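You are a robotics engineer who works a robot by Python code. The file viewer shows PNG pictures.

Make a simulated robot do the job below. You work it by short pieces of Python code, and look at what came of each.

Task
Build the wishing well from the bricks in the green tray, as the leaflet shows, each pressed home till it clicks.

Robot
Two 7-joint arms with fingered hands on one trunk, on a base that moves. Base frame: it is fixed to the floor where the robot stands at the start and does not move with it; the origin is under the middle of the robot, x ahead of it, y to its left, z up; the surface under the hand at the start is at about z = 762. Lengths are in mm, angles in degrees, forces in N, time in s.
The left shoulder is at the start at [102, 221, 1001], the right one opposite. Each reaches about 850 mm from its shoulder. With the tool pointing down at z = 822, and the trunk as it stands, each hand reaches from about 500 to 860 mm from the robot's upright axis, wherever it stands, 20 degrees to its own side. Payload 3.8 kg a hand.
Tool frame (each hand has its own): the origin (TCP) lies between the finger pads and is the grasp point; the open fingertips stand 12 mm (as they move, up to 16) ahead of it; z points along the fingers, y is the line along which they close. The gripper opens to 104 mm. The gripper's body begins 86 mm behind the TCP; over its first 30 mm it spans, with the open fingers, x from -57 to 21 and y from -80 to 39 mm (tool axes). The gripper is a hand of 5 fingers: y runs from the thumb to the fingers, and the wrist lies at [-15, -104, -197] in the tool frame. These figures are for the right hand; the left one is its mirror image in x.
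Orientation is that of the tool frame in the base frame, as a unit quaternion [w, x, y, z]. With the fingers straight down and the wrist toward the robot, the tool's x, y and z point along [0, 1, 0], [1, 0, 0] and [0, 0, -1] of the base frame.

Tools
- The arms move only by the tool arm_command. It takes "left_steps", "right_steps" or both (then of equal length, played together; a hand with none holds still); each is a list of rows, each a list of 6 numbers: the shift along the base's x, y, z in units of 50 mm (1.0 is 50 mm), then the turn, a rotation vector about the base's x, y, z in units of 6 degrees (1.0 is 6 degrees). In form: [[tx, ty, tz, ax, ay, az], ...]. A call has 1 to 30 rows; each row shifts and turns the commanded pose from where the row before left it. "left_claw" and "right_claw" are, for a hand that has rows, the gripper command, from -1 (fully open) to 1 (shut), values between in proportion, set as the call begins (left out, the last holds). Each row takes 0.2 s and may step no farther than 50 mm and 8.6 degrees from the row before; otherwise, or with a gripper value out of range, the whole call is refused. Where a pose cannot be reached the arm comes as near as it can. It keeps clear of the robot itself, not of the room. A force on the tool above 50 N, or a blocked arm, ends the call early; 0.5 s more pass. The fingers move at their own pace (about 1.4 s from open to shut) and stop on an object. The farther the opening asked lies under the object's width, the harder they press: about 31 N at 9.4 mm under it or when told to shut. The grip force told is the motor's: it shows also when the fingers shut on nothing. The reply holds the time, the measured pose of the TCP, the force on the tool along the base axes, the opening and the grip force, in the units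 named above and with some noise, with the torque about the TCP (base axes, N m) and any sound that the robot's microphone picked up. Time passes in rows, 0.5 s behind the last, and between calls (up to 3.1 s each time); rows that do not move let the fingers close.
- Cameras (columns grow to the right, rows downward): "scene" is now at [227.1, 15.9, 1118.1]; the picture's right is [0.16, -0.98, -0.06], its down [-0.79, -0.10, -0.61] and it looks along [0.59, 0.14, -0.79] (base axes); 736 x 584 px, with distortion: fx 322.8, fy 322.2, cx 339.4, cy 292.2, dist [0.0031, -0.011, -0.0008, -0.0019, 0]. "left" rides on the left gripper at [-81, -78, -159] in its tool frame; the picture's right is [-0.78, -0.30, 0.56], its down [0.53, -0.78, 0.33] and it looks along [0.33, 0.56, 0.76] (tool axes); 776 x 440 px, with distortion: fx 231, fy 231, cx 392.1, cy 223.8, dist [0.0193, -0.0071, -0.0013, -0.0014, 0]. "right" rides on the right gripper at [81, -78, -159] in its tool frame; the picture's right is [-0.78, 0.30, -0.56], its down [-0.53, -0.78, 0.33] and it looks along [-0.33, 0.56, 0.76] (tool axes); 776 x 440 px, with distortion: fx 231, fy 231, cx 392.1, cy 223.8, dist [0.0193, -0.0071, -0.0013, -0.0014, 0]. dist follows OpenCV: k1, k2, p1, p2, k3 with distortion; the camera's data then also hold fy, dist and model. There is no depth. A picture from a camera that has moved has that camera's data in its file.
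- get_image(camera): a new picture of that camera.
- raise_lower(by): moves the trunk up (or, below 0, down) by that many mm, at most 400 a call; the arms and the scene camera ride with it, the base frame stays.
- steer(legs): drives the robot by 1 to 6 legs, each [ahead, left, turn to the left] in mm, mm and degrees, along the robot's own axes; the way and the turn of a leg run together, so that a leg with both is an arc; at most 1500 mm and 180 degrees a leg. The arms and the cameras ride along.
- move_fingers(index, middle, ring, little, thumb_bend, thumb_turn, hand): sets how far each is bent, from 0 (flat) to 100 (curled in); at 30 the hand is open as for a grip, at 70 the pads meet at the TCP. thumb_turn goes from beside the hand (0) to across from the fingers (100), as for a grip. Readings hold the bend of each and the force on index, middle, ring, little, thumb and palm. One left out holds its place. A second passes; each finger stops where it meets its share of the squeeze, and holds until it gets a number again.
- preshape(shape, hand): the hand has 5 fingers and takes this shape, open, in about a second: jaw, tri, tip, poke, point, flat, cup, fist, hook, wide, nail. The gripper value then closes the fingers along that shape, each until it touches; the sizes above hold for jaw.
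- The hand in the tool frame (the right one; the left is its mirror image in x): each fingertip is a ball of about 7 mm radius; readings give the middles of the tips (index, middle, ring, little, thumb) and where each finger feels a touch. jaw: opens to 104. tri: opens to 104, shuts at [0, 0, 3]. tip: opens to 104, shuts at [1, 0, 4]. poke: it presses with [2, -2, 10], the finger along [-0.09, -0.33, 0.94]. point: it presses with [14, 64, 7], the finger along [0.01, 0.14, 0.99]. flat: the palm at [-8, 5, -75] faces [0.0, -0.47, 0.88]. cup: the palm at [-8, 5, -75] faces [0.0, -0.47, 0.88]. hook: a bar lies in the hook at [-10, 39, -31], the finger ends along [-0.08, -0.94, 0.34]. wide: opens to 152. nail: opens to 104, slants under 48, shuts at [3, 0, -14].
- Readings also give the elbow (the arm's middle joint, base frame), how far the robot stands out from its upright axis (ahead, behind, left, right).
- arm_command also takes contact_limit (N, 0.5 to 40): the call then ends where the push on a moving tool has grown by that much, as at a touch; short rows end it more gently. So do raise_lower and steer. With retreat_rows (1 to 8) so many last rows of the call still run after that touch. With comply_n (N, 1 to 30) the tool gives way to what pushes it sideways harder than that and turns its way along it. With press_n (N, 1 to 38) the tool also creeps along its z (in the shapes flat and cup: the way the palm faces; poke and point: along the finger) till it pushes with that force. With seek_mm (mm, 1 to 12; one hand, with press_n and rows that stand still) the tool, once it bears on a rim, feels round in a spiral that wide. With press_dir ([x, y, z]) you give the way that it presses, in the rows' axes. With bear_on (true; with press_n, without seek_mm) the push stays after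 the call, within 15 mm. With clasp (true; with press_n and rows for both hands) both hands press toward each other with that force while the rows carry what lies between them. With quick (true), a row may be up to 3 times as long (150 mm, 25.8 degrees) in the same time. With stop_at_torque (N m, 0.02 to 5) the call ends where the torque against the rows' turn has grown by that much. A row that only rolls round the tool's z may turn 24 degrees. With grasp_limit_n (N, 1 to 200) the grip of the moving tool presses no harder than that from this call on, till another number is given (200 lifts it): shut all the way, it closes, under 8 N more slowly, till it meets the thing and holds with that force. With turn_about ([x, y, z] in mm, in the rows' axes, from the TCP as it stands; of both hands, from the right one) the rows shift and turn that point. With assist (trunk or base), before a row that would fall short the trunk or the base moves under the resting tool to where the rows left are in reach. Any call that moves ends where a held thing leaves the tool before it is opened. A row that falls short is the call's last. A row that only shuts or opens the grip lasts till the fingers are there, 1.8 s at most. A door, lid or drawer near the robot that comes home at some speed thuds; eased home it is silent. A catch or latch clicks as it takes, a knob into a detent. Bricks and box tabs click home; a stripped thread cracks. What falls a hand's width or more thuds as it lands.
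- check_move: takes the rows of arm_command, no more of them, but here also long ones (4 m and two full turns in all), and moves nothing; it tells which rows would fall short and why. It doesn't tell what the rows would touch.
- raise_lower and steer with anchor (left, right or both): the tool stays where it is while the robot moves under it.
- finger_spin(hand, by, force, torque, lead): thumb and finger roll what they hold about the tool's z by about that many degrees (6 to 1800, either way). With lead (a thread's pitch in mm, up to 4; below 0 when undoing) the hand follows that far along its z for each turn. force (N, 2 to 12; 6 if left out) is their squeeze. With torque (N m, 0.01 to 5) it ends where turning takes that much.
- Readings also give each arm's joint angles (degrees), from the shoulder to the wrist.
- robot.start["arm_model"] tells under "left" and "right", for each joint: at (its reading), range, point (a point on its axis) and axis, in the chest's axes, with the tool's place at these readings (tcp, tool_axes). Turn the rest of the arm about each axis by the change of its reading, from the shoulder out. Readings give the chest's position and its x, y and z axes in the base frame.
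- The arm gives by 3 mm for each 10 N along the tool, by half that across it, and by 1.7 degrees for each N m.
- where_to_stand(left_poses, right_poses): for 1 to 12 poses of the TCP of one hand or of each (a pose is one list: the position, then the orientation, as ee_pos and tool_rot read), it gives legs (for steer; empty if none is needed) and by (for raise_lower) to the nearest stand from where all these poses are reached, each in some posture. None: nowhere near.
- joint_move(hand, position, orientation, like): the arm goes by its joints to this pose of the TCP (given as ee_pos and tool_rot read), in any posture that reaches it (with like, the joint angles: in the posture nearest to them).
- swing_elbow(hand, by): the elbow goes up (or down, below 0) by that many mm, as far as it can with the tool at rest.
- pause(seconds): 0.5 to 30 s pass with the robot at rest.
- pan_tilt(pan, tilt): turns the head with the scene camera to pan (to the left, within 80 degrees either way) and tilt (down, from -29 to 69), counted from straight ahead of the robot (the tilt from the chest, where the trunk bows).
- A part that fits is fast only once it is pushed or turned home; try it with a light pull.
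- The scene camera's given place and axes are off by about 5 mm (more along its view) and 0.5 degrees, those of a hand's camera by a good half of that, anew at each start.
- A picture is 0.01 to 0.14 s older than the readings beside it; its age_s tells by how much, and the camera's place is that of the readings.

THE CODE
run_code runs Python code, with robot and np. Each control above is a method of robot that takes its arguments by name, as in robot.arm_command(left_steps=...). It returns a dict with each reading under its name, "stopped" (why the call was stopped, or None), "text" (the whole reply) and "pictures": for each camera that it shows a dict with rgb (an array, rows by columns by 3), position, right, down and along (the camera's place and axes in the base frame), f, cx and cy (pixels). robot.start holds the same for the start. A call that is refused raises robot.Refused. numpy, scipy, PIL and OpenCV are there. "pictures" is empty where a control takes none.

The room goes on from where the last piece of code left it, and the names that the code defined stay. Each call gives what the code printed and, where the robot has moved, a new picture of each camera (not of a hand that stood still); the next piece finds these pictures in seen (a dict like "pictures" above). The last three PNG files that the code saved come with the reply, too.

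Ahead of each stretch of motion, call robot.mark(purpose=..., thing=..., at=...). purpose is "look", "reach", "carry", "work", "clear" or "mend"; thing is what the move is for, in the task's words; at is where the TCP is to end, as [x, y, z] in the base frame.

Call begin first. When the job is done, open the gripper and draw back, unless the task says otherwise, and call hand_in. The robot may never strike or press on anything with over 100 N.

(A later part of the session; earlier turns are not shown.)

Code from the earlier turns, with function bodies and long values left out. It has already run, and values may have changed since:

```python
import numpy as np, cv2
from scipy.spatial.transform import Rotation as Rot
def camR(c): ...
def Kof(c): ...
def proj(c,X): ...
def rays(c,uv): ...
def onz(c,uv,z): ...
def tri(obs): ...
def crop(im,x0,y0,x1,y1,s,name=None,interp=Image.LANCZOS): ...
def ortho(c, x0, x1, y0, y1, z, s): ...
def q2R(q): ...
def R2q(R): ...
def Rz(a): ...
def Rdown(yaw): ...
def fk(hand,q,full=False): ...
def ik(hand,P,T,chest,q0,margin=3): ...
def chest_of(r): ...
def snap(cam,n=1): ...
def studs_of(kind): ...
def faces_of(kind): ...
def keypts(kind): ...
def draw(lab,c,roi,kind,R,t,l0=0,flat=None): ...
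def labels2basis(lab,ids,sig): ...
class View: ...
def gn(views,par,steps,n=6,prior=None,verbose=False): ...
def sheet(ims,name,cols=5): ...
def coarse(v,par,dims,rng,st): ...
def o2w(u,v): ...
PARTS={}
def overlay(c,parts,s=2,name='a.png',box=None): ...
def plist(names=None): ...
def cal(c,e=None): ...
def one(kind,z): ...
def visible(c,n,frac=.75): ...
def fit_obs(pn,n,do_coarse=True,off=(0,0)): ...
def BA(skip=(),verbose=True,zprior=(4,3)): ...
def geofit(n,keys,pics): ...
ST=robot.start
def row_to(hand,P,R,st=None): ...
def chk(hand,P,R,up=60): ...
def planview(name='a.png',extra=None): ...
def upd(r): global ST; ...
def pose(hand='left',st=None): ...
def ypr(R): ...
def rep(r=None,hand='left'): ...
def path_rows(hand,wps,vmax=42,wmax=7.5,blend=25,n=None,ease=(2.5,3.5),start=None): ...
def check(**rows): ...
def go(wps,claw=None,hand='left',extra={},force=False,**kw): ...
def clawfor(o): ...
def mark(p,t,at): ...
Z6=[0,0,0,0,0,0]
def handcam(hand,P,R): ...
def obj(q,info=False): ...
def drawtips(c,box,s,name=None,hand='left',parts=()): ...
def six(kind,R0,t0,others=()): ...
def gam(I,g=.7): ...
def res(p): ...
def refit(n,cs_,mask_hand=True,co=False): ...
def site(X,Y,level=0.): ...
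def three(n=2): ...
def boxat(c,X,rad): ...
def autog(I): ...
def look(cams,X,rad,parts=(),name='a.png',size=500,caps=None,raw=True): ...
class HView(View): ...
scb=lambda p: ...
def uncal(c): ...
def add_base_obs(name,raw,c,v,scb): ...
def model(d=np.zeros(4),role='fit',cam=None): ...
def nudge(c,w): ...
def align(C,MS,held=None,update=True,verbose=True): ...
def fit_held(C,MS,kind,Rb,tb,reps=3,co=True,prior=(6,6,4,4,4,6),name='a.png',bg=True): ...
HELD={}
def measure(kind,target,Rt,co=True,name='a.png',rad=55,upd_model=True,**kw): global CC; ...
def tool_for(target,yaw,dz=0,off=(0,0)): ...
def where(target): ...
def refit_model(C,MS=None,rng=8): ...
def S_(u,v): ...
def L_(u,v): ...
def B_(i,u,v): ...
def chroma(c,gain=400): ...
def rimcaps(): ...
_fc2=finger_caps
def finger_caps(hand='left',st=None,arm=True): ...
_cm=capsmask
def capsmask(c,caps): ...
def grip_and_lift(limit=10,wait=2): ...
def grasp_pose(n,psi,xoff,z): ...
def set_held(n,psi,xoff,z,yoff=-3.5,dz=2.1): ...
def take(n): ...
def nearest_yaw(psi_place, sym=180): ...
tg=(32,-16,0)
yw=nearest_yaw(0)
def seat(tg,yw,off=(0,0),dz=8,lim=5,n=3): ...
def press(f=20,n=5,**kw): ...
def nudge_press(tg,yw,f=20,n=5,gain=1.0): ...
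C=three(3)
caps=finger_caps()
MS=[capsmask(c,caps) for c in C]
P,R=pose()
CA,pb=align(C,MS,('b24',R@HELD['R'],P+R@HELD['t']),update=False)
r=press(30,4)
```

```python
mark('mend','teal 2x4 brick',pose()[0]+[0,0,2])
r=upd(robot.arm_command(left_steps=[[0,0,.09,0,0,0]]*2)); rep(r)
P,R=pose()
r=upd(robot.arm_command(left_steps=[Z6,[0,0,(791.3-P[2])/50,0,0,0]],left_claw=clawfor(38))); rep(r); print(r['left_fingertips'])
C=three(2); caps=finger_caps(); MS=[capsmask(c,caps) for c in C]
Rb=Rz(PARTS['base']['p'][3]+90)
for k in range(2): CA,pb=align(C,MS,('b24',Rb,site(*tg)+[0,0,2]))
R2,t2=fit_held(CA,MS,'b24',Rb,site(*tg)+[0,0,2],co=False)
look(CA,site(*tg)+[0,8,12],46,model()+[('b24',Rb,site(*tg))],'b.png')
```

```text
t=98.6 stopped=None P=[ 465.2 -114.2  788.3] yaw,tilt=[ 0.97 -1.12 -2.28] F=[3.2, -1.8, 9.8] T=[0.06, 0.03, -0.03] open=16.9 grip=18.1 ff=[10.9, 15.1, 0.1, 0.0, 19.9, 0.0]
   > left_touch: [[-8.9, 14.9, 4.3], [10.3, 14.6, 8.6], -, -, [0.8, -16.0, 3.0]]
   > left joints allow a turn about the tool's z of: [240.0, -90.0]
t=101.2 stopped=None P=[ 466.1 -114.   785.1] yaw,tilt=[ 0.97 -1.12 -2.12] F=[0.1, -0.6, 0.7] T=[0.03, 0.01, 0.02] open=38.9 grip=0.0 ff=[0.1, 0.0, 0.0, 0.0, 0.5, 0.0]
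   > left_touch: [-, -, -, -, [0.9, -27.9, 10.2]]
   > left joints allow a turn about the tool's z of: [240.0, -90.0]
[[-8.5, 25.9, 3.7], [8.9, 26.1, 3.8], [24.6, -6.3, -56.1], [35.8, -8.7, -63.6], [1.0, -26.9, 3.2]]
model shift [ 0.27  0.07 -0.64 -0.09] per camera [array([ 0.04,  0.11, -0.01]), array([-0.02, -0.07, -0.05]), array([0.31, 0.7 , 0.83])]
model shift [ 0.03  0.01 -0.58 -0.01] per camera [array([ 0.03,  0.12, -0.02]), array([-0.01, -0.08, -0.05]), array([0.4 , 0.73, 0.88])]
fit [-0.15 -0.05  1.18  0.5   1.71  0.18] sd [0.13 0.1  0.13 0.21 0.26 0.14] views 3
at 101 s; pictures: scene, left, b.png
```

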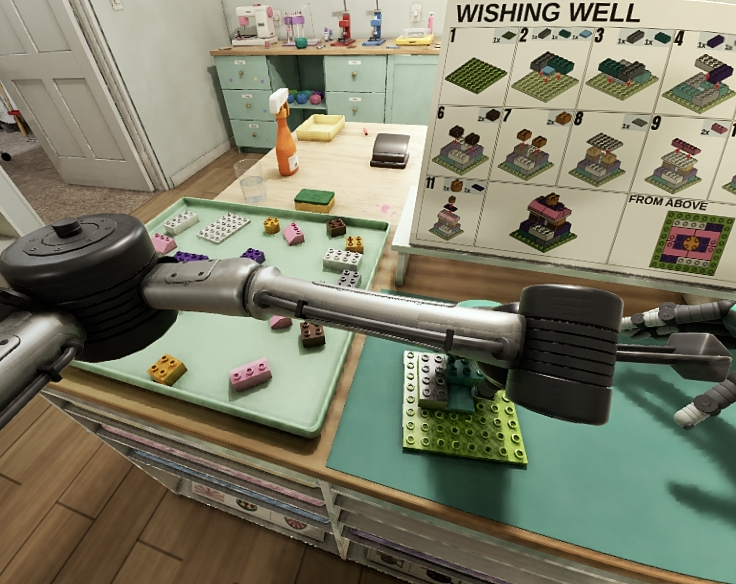

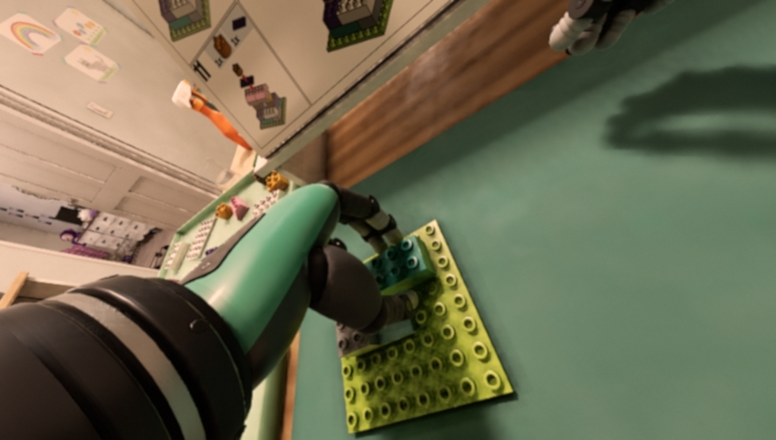

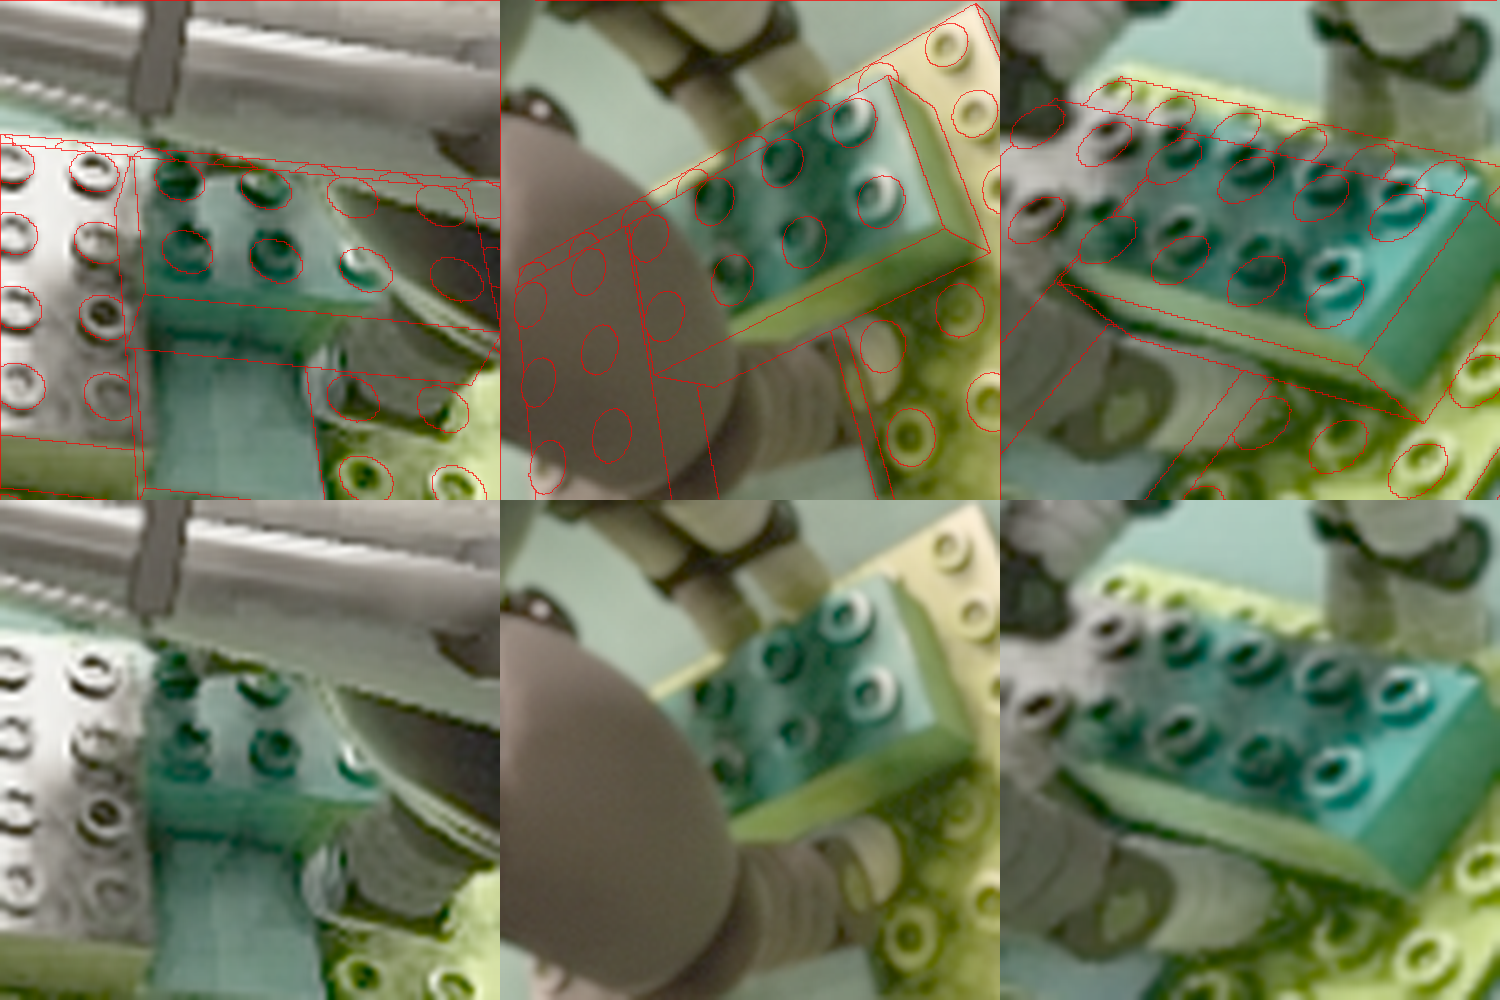

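```python
r=upd(robot.arm_command(left_steps=[[.012,0,.1,0,0,0]])); rep(r)
r=upd(robot.arm_command(left_steps=[Z6]*4,left_claw=1,grasp_limit_n=14)); rep(r); print(r['left_fingertips'])
P,R=pose(); HELD['t']=R.T@(t2-P); HELD['R']=R.T@Rz(PARTS['base']['p'][3]+yw)
measure('b24',tg,yw,co=False,prior=(3,3,1.5,3,3,3));
```

```text
t=101.8 stopped=None P=[ 466.1 -113.8  788.9] yaw,tilt=[ 0.97 -1.03 -2.2 ] F=[0.4, -0.4, -1.2] T=[-0.01, -0.02, 0.01] open=38.6 grip=0.1 ff=[0.0, 0.0, 0.0, 0.1, 0.0, 0.0]
   > left joints allow a turn about the tool's z of: [240.0, -90.0]
t=103.7 stopped=None P=[ 466.2 -113.7  788.6] yaw,tilt=[ 0.97 -1.03 -2.2 ] F=[-0.3, -0.3, 0.1] T=[-0.01, 0.02, -0.01] open=26.0 grip=13.6 ff=[6.2, 6.3, 0.1, 0.0, 12.4, 0.0]
   > left_mean force: [0.22, 0.26, 0.15]
   > left_touch: [[-8.0, 14.9, 4.3], [8.8, 15.2, 2.8], -, -, [0.4, -16.6, 3.2]]
   > right_mean force: [-0.07, 0.04, 0.01]
   > left joints allow a turn about the tool's z of: [240.0, -90.0]
[[-7.7, 19.9, 4.2], [8.8, 20.7, 3.9], [24.7, -5.6, -64.1], [36.4, -5.2, -68.9], [-0.3, -21.8, 4.0]]
model shift [1.14 0.2  0.91 0.34] per camera [array([-0.22,  0.1 , -0.15]), array([-0.07, -0.08, -0.07]), array([0.6 , 0.04, 0.18])]
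fit [-0.68 -1.89  0.5  -0.4   2.53  0.17] sd [0.13 0.1  0.11 0.2  0.27 0.14] views 3
piece - site [-2.03 -2.37  3.68] turn err [-0.41  2.53 -0.17] in tool [ 3.58 -2.57 15.65] [4.72 0.62 2.14]
at 104 s; pictures: scene, left, a.png
```

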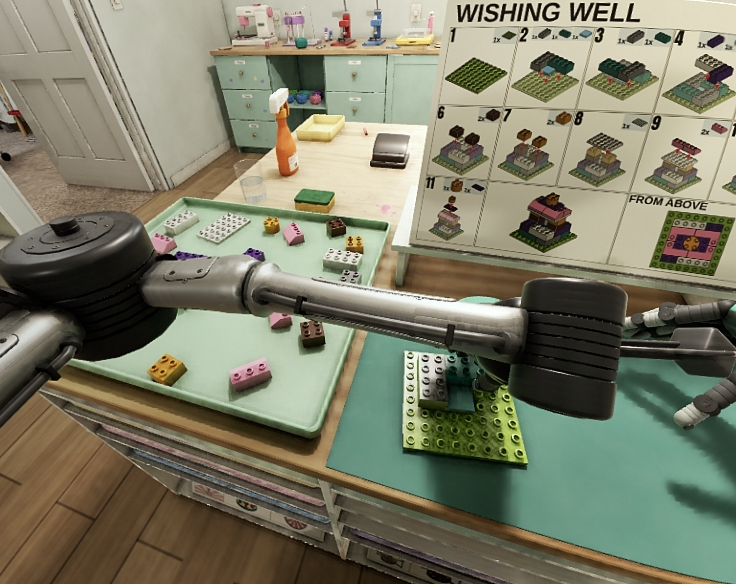

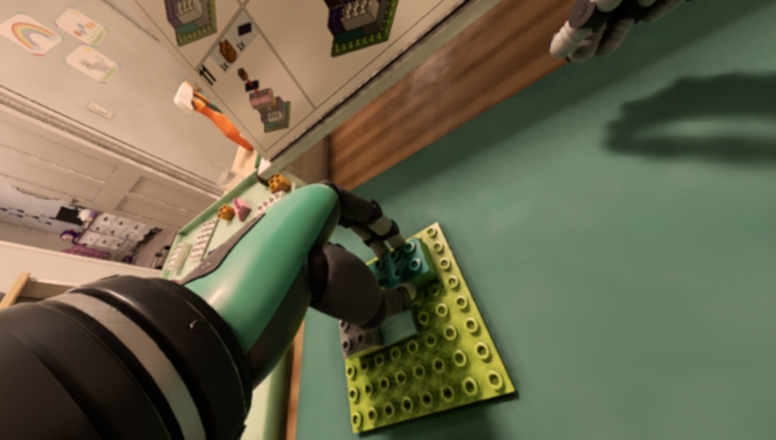

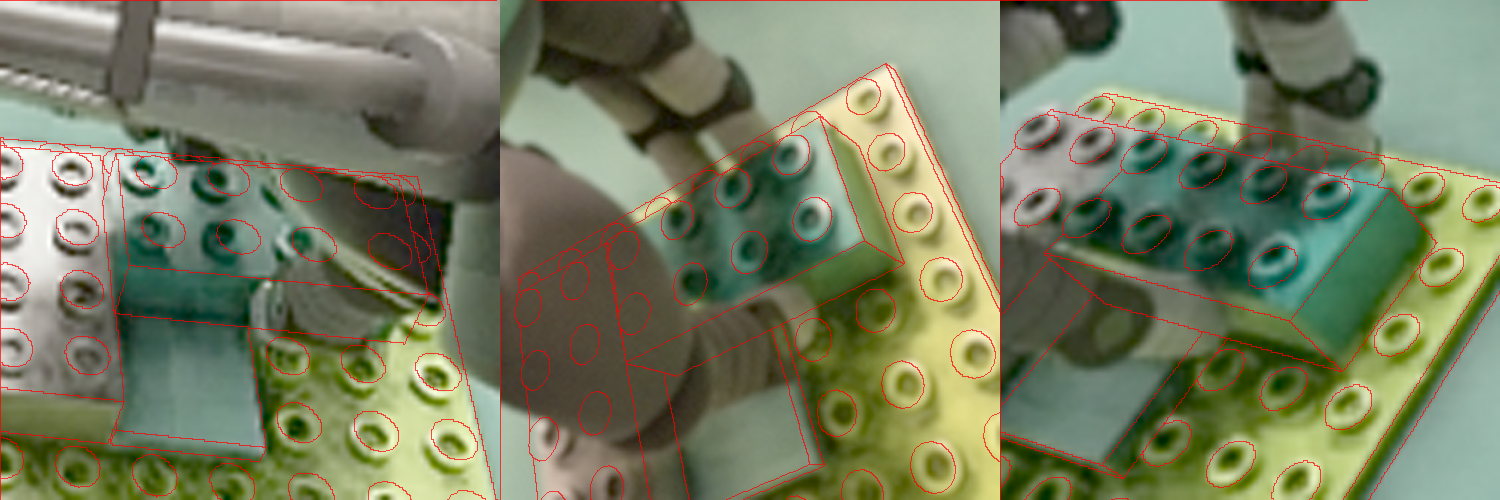

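```python
mark('work','teal 2x4 brick',pose()[0]-[0,0,3])
r=upd(robot.arm_command(left_steps=[Z6]*5,press_n=22,press_dir=[0,0,-1],seek_mm=2,left_claw=1,grasp_limit_n=22)); rep(r); print(r['left_fingertips'])
```

```text
t=120.6 stopped=None P=[ 467.4 -115.2  788. ] yaw,tilt=[ 0.73 -1.36 -2.36] F=[-0.6, -2.2, 8.7] T=[0.0, 0.06, -0.02] open=23.3 grip=21.9 ff=[11.4, 11.2, 0.1, 0.1, 23.3, 0.0]
   > left_mean force: [0.18, 0.34, 4.89]
   > left_touch: [[-8.1, 14.8, 3.2], [8.8, 15.6, 3.7], -, -, [-0.8, -17.0, 2.8]]
   > right_mean force: [0.03, 0.03, 0.0]
   > left joints allow a turn about the tool's z of: [240.0, -90.0]
   > the left tool went since the first touch: [1.0, -1.1, -0.4]
[[-8.4, 19.3, 4.1], [9.2, 19.4, 4.2], [25.4, -5.3, -65.1], [37.4, -5.8, -70.3], [-0.3, -21.8, 4.0]]
at 121 s; pictures: scene
```

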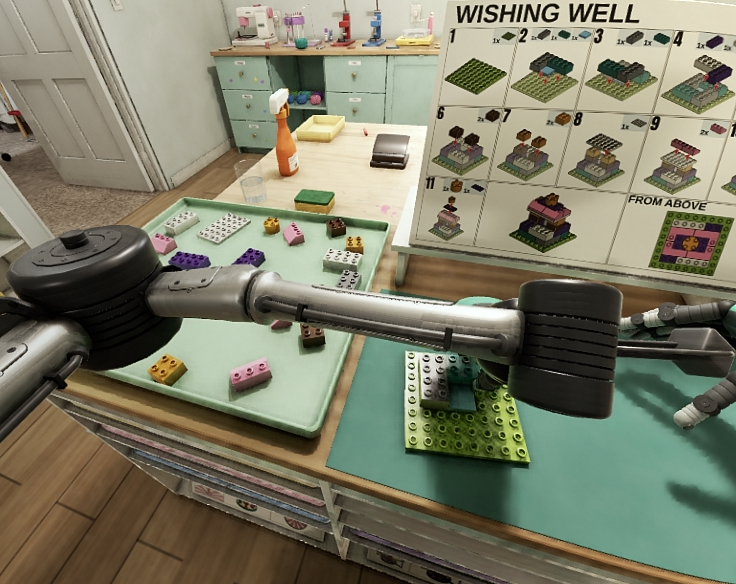

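```python
def align2(C,MS,held,update=True,verbose=True):
    C1,pb=align(C,MS,held,update=update,verbose=verbose)
    if np.abs(pb[:2]).max()>.8: C1,pb=align(C,MS,held,update=update,verbose=verbose)
    out=[]; sh=[]
    for c,m in zip(C1,MS):
        e=site(0,0)-c['position']; e/=np.linalg.norm(e); u=np.cross(e,[0,0,1.]); u/=np.linalg.norm(u); w=np.cross(e,u)
        hm=[(held[0],held[1],held[2],'mask')] if held else []
        v=HView(c,(lambda p,c=c:model(np.r_[p[0]*u+p[1]*w+p[2]*e,p[3]],'fit',c)+hm),np.zeros(4),mask=m,margin=2)
        if not v.ok: out.append(c); continue
        p,sd=gn([v],np.zeros(4),[.4,.4,1.5,.3],n=4,prior=([3,3,1,.15],)); s=p[0]*u+p[1]*w+p[2]*e; sh.append(p)
        Rr=Rz(-p[3]); b=PARTS['base']['p'][:3]
        out.append(dict(c,position=b+Rr@(c['position']-s-b),right=Rr@c['right'],down=Rr@c['down'],along=Rr@c['along']))
    if verbose: print('   per camera',sh)
    return out
def percam(CA,MS,kind,tg,yw,z):
    res=[]; ims=[]
    for c,m in zip(CA,MS):
        by=PARTS['base']['p'][3]
        sc_=lambda p,c=c:model(role='bg',cam=c)+[(kind,Rz(by+yw+p[2]),site(*tg)+Rz(by)@[p[0],p[1],z],'fit')]
        v=HView(c,sc_,np.zeros(3),mask=m,margin=2)
        if not v.ok: continue
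        p=min(([a,b,0] for a in(-2,-1,0,1,2) for b in(-2,-1,0,1,2)),key=lambda p:v.cost(np.array(p,float)))
        v=HView(c,sc_,np.array(p,float),mask=m,margin=2); p,sd=gn([v],p,[.4,.4,1],n=5,prior=([5,5,2],[0,0,0])); print(c['cam'],p,sd); ims.append(v.show(p,500)); res.append(p)
    sheet(ims,'b.png',3); return res
C=three(2); caps=finger_caps(); MS=[capsmask(c,caps) for c in C]; P,R=pose()
CA=align2(C,MS,('b24',R@HELD['R'],P+R@HELD['t']))
percam(CA,MS,'b24',tg,yw,3.0)
look(CA,site(*tg)+[0,8,12],46,model()+[('b24',Rz(PARTS['base']['p'][3]+90),site(*tg)+[0,0,3])],'a.png')
```

```text
model shift [-0.04 -1.25  0.58  0.66] per camera [array([-0.31, -0.09, -0.15]), array([-0.04,  0.19,  0.1 ]), array([ 0.86, -0.21, -0.03])]
model shift [-0.2  -0.34  0.38  0.04] per camera [array([-0.34, -0.02, -0.18]), array([ 0.02, -0.01,  0.  ]), array([0.8 , 0.02, 0.2 ])]
   per camera [array([ 0.35,  0.28, -0.75, -0.31]), array([ 0.21,  0.92,  0.5 , -0.1 ]), array([ 1.22, -0.47, -1.86, -0.16])]
scene [ 3.16 -3.17 -1.1 ] [0.33 0.35 0.92]
left [ 0.68 -0.09  0.11] [0.05 0.03 0.12]
right [ 0.67 -0.38 -0.25] [0.05 0.06 0.13]
at 121 s; pictures: b.png, a.png
```

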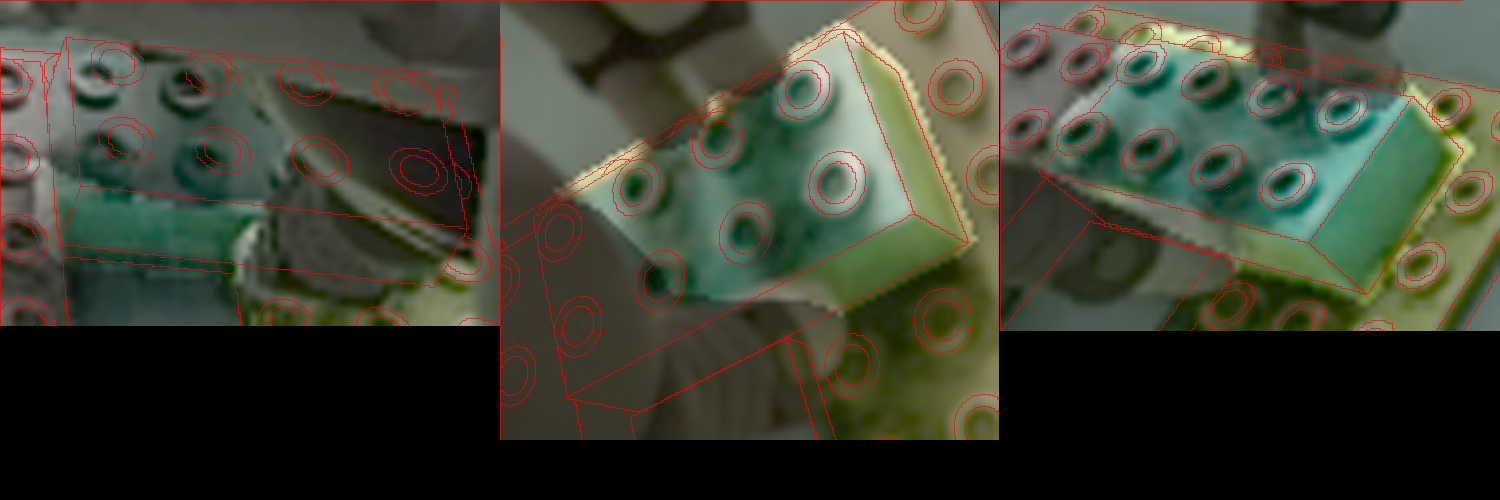

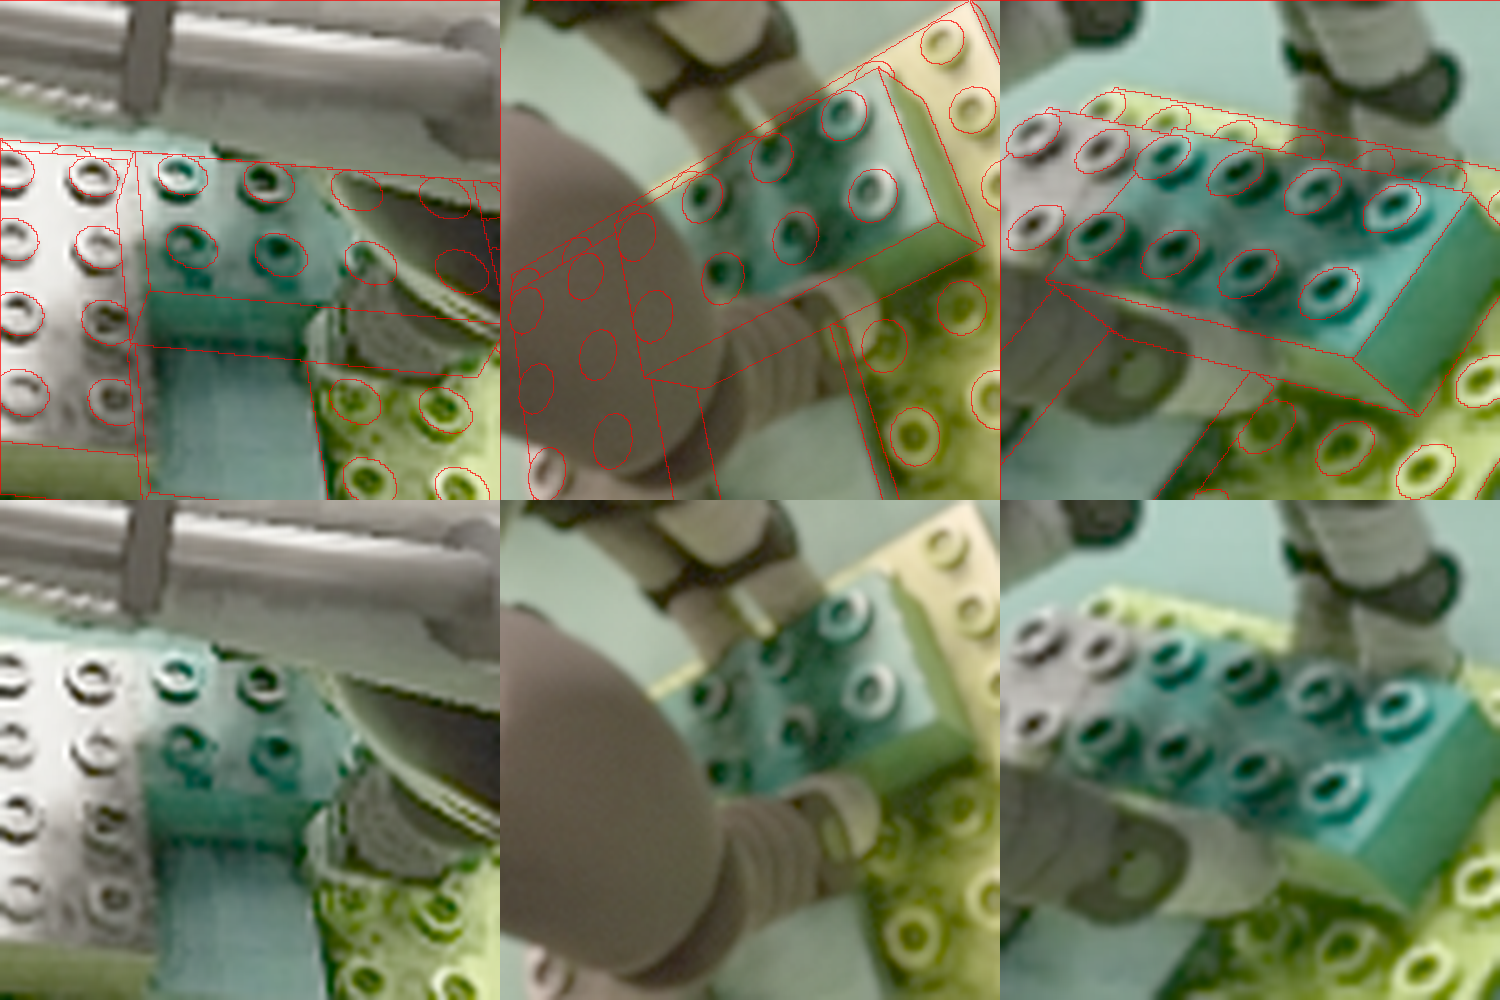

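```python
r=upd(robot.arm_command(left_steps=[[-.012,.004,0,0,0,0]]+[Z6]*4,press_n=25,press_dir=[0,0,-1])); rep(r); print(r['left_fingertips'])
```

```text
t=121.8 stopped=None P=[ 465.7 -115.7  785.2] yaw,tilt=[ 0.65 -1.69 -2.68] F=[0.0, 0.5, 23.6] T=[-0.01, 0.09, 0.0] open=25.9 grip=21.6 ff=[12.4, 13.0, 0.1, 0.1, 29.2, 0.0]
   > left_mean force: [0.28, -1.08, 21.35]
   > left_touch: [[-8.9, 15.8, 2.9], [8.9, 14.6, 3.0], -, -, [-0.7, -17.8, 4.7]]
   > right_mean force: [0.11, -0.34, 0.18]
   > left joints allow a turn about the tool's z of: [240.0, -90.0]
[[-8.1, 19.3, 3.1], [8.5, 19.3, 3.3], [25.4, -5.3, -65.1], [37.4, -5.8, -70.3], [0.3, -20.8, 1.9]]
at 122 s; pictures: scene
```

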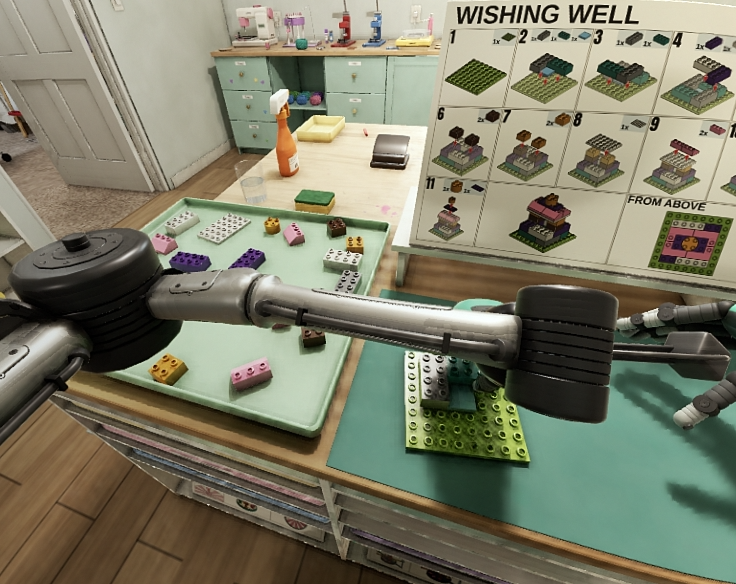

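```python
C=three(2); caps=finger_caps(); P,R=pose()
look(C,site(*tg)+[0,8,12],110,model()+[('b24',Rz(PARTS['base']['p'][3]+90),site(*tg))],'c.png',caps=caps,raw=False)
MS=[capsmask(c,caps) for c in C]; MS[0]=capsmask(C[0],finger_caps(arm=False))
CA=align2(C,[capsmask(c,caps) for c in C],('b24',R@HELD['R'],P+R@HELD['t']))
percam(CA,MS,'b24',tg,yw,0.0)
look(CA,site(*tg)+[0,8,12],46,model()+[('b24',Rz(PARTS['base']['p'][3]+90),site(*tg))],'a.png')
```

```text
model shift [-0.54 -0.32 -0.81 -0.13] per camera [array([0.07, 0.05, 0.03]), array([-0.2 ,  0.2 ,  0.06]), array([ 0.29, -0.12, -0.06])]
   per camera [array([ 0.09, -0.11, -1.16, -0.14]), array([ 0.03, -0.51, -2.3 ,  0.12]), array([ 0.17, -0.06, -1.45,  0.09])]
scene [ 1.42 -0.98  0.44] [0.11 0.09 0.29]
left [-0.4  -1.5  -0.51] [0.05 0.04 0.13]
right [ 0.74  1.04 -0.46] [0.06 0.06 0.15]
at 122 s; pictures: c.png, b.png, a.png
```

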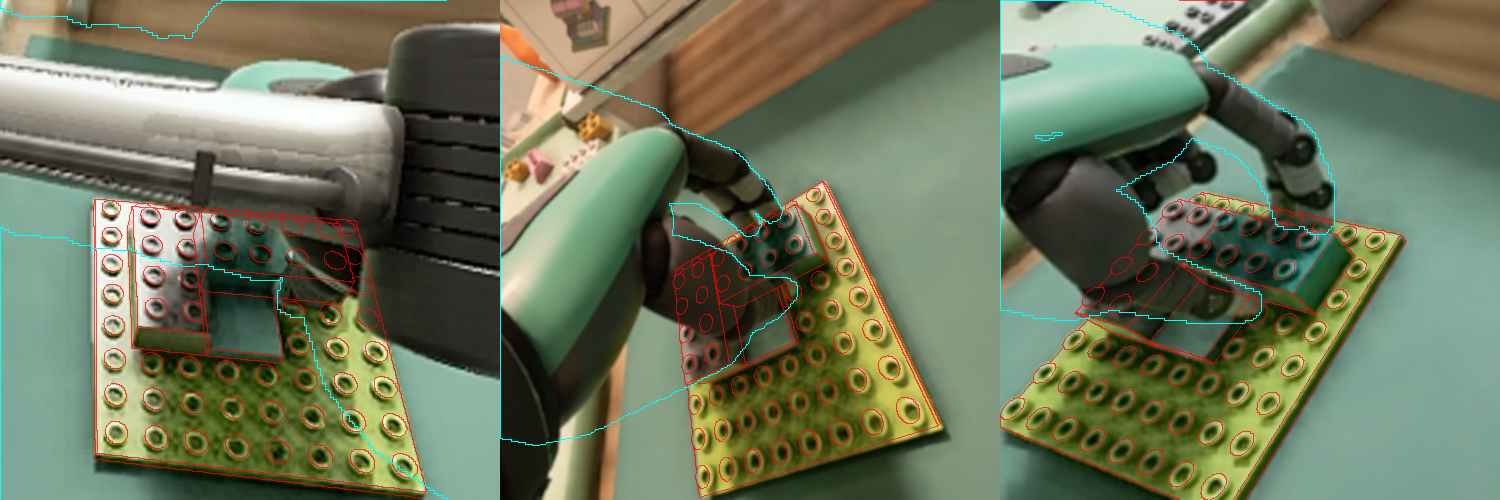

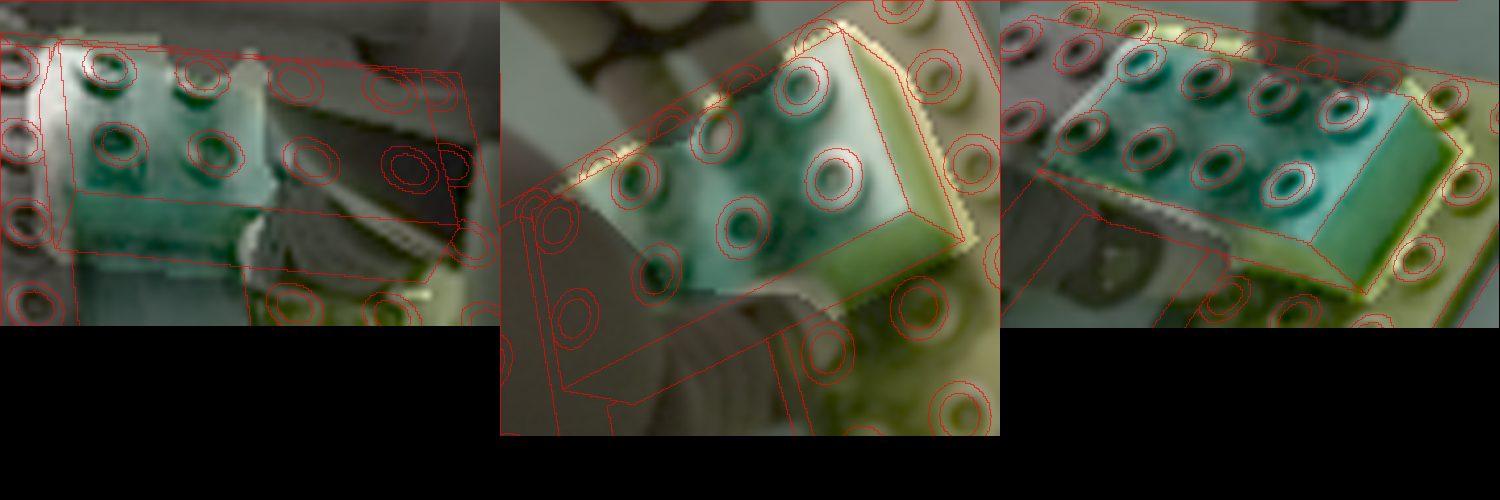

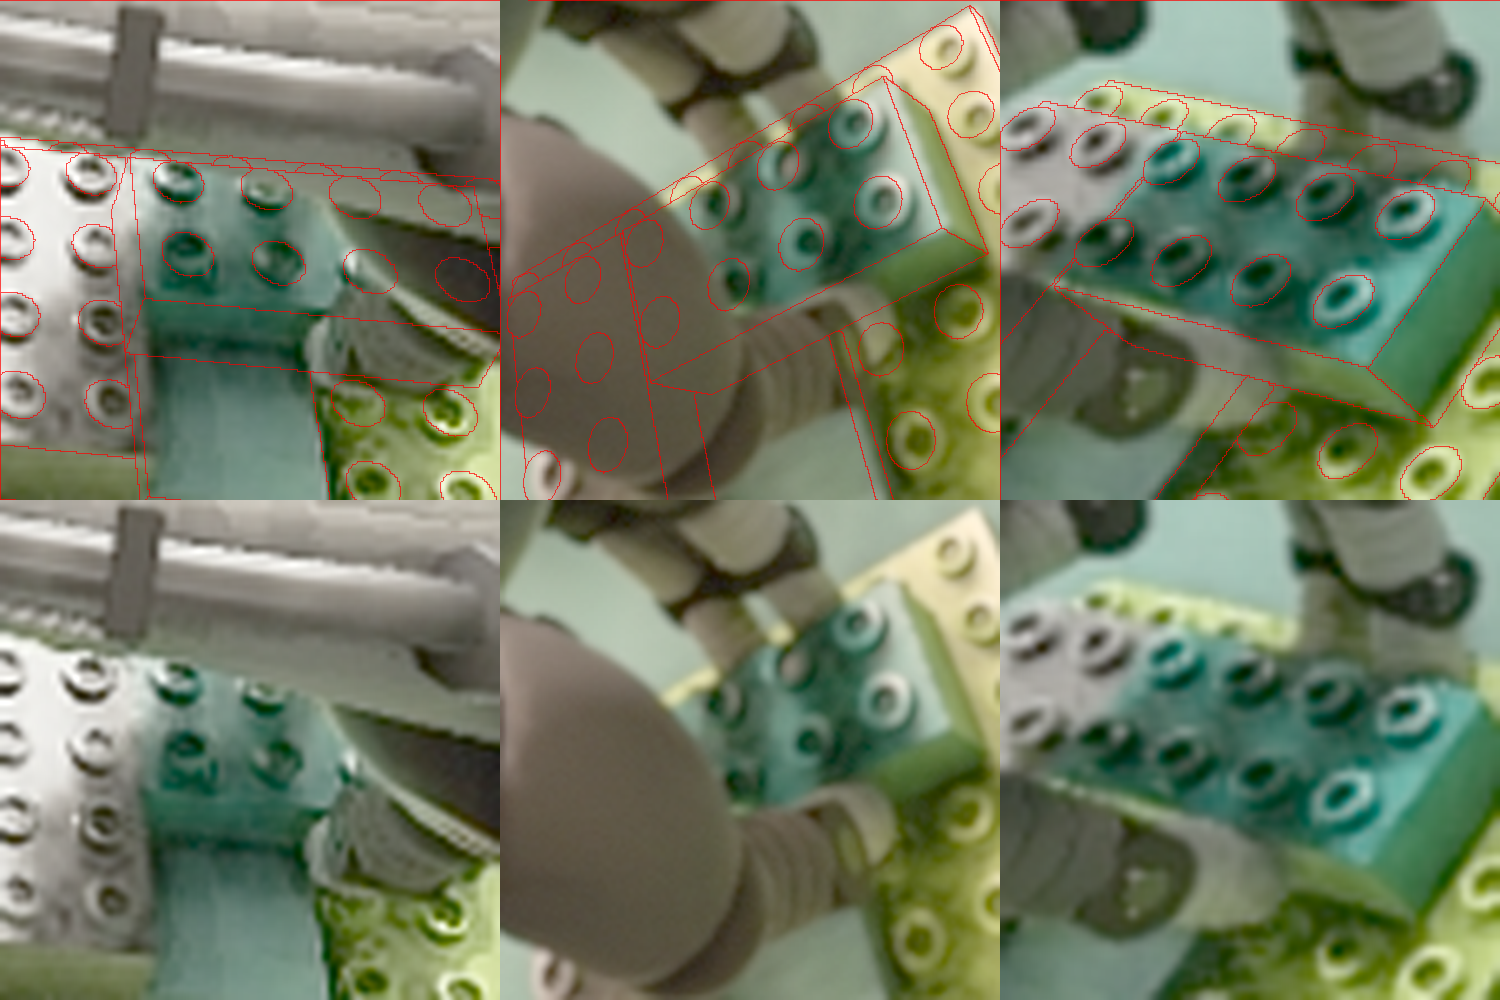

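```python
r=press(36,4); print(r['left_fingertips'])
```

```text
t=122.8 stopped=None P=[ 465.5 -115.9  784.8] yaw,tilt=[ 0.73 -2.01 -2.69] F=[0.0, 1.4, 36.6] T=[-0.04, 0.29, -0.05] open=26.6 grip=22.1 ff=[12.8, 13.5, 0.0, 0.0, 38.7, 0.0]
   > left_mean force: [-0.84, 1.53, 32.88]
   > left_touch: [[-9.1, 15.2, 2.8], [8.6, 15.0, 2.3], -, -, [-1.9, -18.7, 6.0]]
   > right_mean force: [-0.31, -0.12, 0.3]
   > left joints allow a turn about the tool's z of: [240.0, -90.0]
[[-8.1, 19.3, 3.1], [8.5, 19.3, 3.3], [25.4, -5.3, -65.1], [37.4, -5.8, -70.3], [0.3, -20.8, 1.9]]
at 123 s; pictures: scene
```

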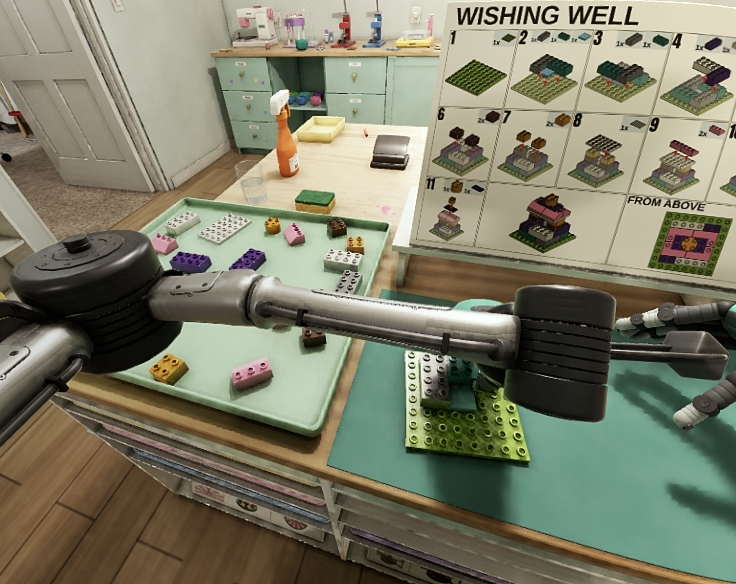

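```python
def unload(k=0.45):
    F=ST['left_ft_force'][2]; dz=max(0,F)*k
    if dz>1:
        r=upd(robot.arm_command(left_steps=[[0,0,dz/50/2,0,0,0]]*2)); rep(r)
mark('mend','teal 2x4 brick',pose()[0]+[0,2,7])
unload()
by=PARTS['base']['p'][3]; Rg=Rot.from_euler('y',1.0,degrees=True).as_matrix()@Rdown(by)
Pg=site(32+.8,-16-3.5); Pg[2]=792.3
rows=[Z6]+path_rows('left',[(Pg,Rg)],n=3,ease=(1,1))
r=upd(robot.arm_command(left_steps=rows,left_claw=clawfor(38))); rep(r); print(Pg)
C=three(1); look(C,site(*tg)+[0,8,12],46,model()+[('b24',Rz(PARTS['base']['p'][3]+90),site(*tg)+[0,0,3.2])],'a.png')
```

```text
t=123.7 stopped=None P=[ 466.3 -114.7  786.2] yaw,tilt=[ 0.65 -1.12 -2.28] F=[2.2, -3.0, 3.7] T=[-0.02, -0.05, -0.05] open=25.7 grip=21.3 ff=[11.8, 11.6, 0.0, 0.0, 21.1, 0.0]
   > left_touch: [[-8.7, 14.9, 3.4], [9.2, 15.2, 2.6], -, -, [-1.1, -17.6, 2.9]]
   > left joints allow a turn about the tool's z of: [240.0, -90.0]
t=126.0 stopped=None P=[ 466.6 -112.6  789.5] yaw,tilt=[-0.32  0.    1.3 ] F=[0.1, 0.4, 0.3] T=[0.03, -0.04, -0.01] open=38.9 grip=0.0 ff=[0.0, 0.0, 0.0, 0.0, 0.0, 0.0]
   > left joints allow a turn about the tool's z of: [220.0, -100.0]
[ 466.4  -113.21  792.3 ]
at 126 s; pictures: scene, left, a.png
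```

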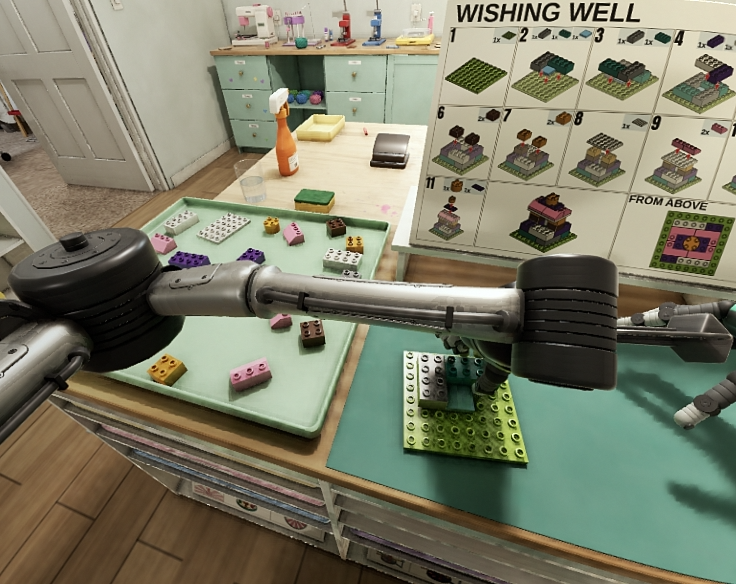

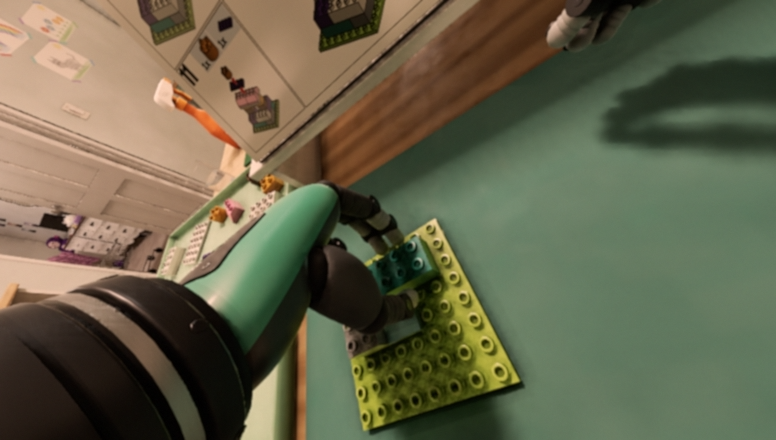

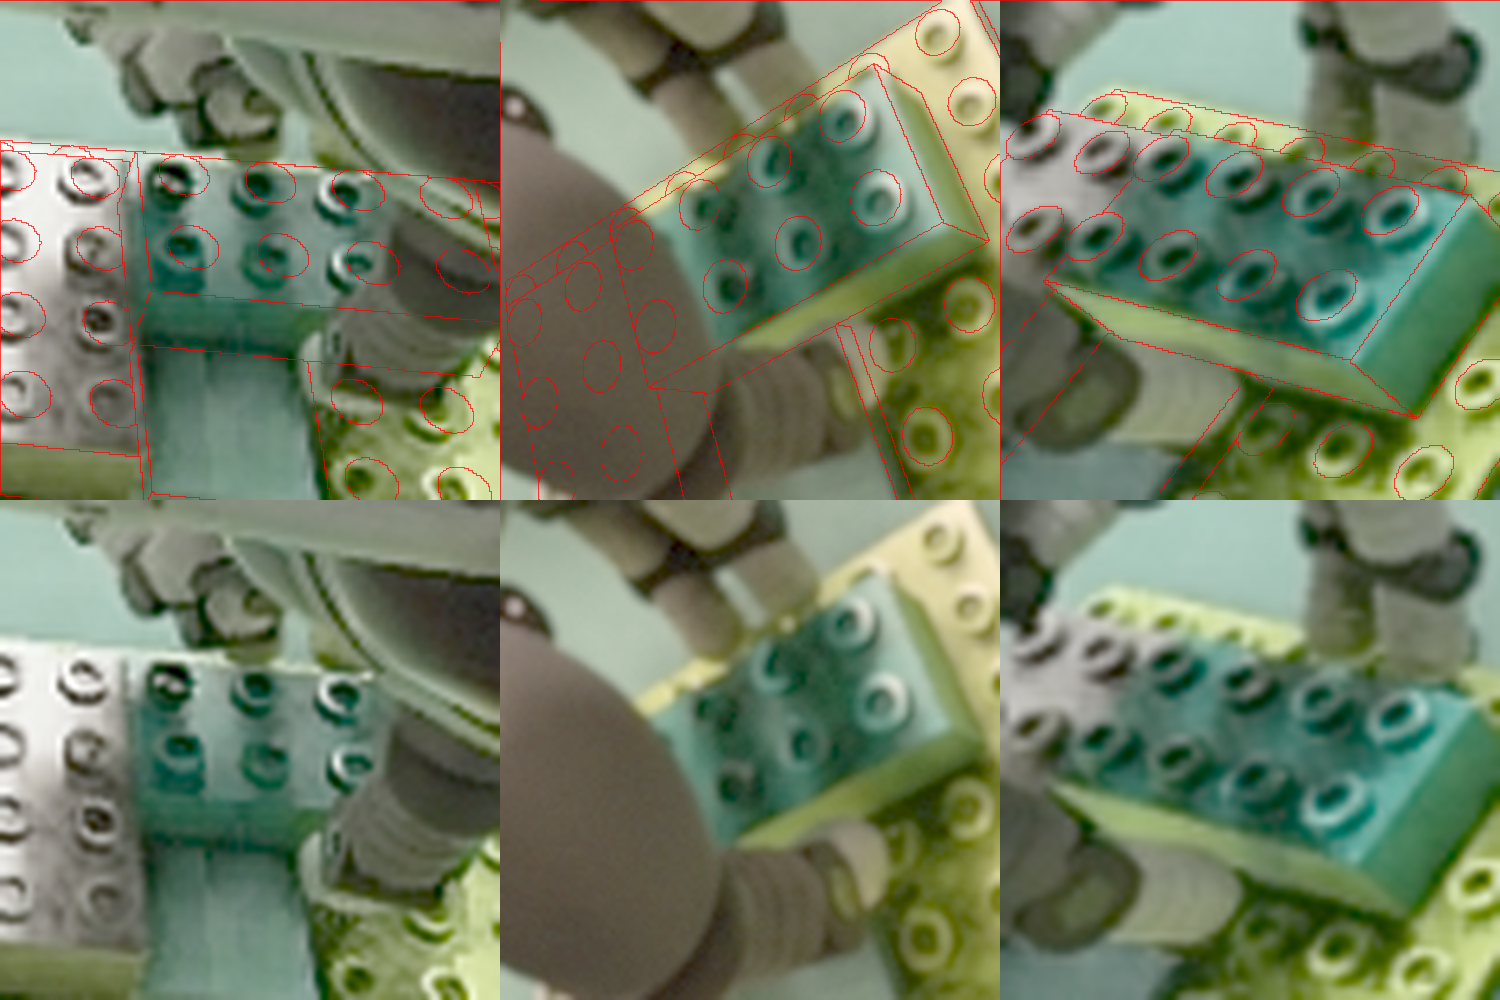

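```python
def finger_caps(hand='left',st=None,arm=True):
    st=st or ST; caps=_fc2(hand,st)
    if arm:
        P,R=pose(hand,st); cp,cR=chest_of(st); p,t,pts,ax=fk(hand,st[hand+'_joint angles'],True); J=pts@cR.T+cp; A=ax@cR.T
        caps+=[('notleft',J[5]-A[5]*12,J[5]+A[5]*12,27,27),('notleft',J[5],J[4],17,19),('notleft',J[6],P+R@[15,-50,-150],30,30),('notleft',J[5],J[6],27,27)]
        caps+=[('notleft',P+R@[-81,-78,-159],P+R@[-88,-90,-175],20,20),('notleft',P+R@[-88,-90,-175],J[6],8,8)]
    return caps
def capsmask(c,caps): return _cm(c,[k[-4:] for k in caps if len(k)==4 or c['cam']!='left'])
C=three(3); caps=finger_caps(); MS=[capsmask(c,caps) for c in C]; Rb=Rz(PARTS['base']['p'][3]+90)
look(C,site(*tg)+[0,8,12],110,model()+[('b24',Rb,site(*tg))],'c.png',caps=caps,raw=False)
CA=align2(C,MS,('b24',Rb,site(*tg)+[0,0,1])); Rb=Rz(PARTS['base']['p'][3]+90)
percam(CA,MS,'b24',tg,yw,0.0)
fit_held(CA,MS,'b24',Rb,site(*tg),co=False)
look(CA,site(*tg)+[0,8,12],46,model()+[('b24',Rb,site(*tg))],'a.png')
```

```text
model shift [-0.1   0.84 -0.78 -0.08] per camera [array([ 0.1 ,  0.29, -0.02]), array([-0.06, -0.15, -0.1 ]), array([0.27, 0.09, 0.16])]
model shift [ 0.03  0.26 -1.01  0.02] per camera [array([ 0.18,  0.43, -0.01]), array([-0.09, -0.2 , -0.13]), array([0.24, 0.09, 0.15])]
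   per camera [array([-0.42, -0.16, -1.71, -0.22]), array([ 0.02,  0.17,  0.16, -0.03]), array([ 0.13, -0.09, -0.5 ,  0.02])]
scene [ 1.08 -0.75  0.1 ] [0.09 0.07 0.24]
left [ 0.95  0.26 -0.41] [0.05 0.05 0.15]
right [ 0.89  1.26 -0.5 ] [0.05 0.06 0.13]
fit [0.02 0.29 1.4  1.36 0.75 0.3 ] sd [0.08 0.07 0.05 0.13 0.19 0.09] views 3
at 126 s; pictures: c.png, b.png, a.png
```

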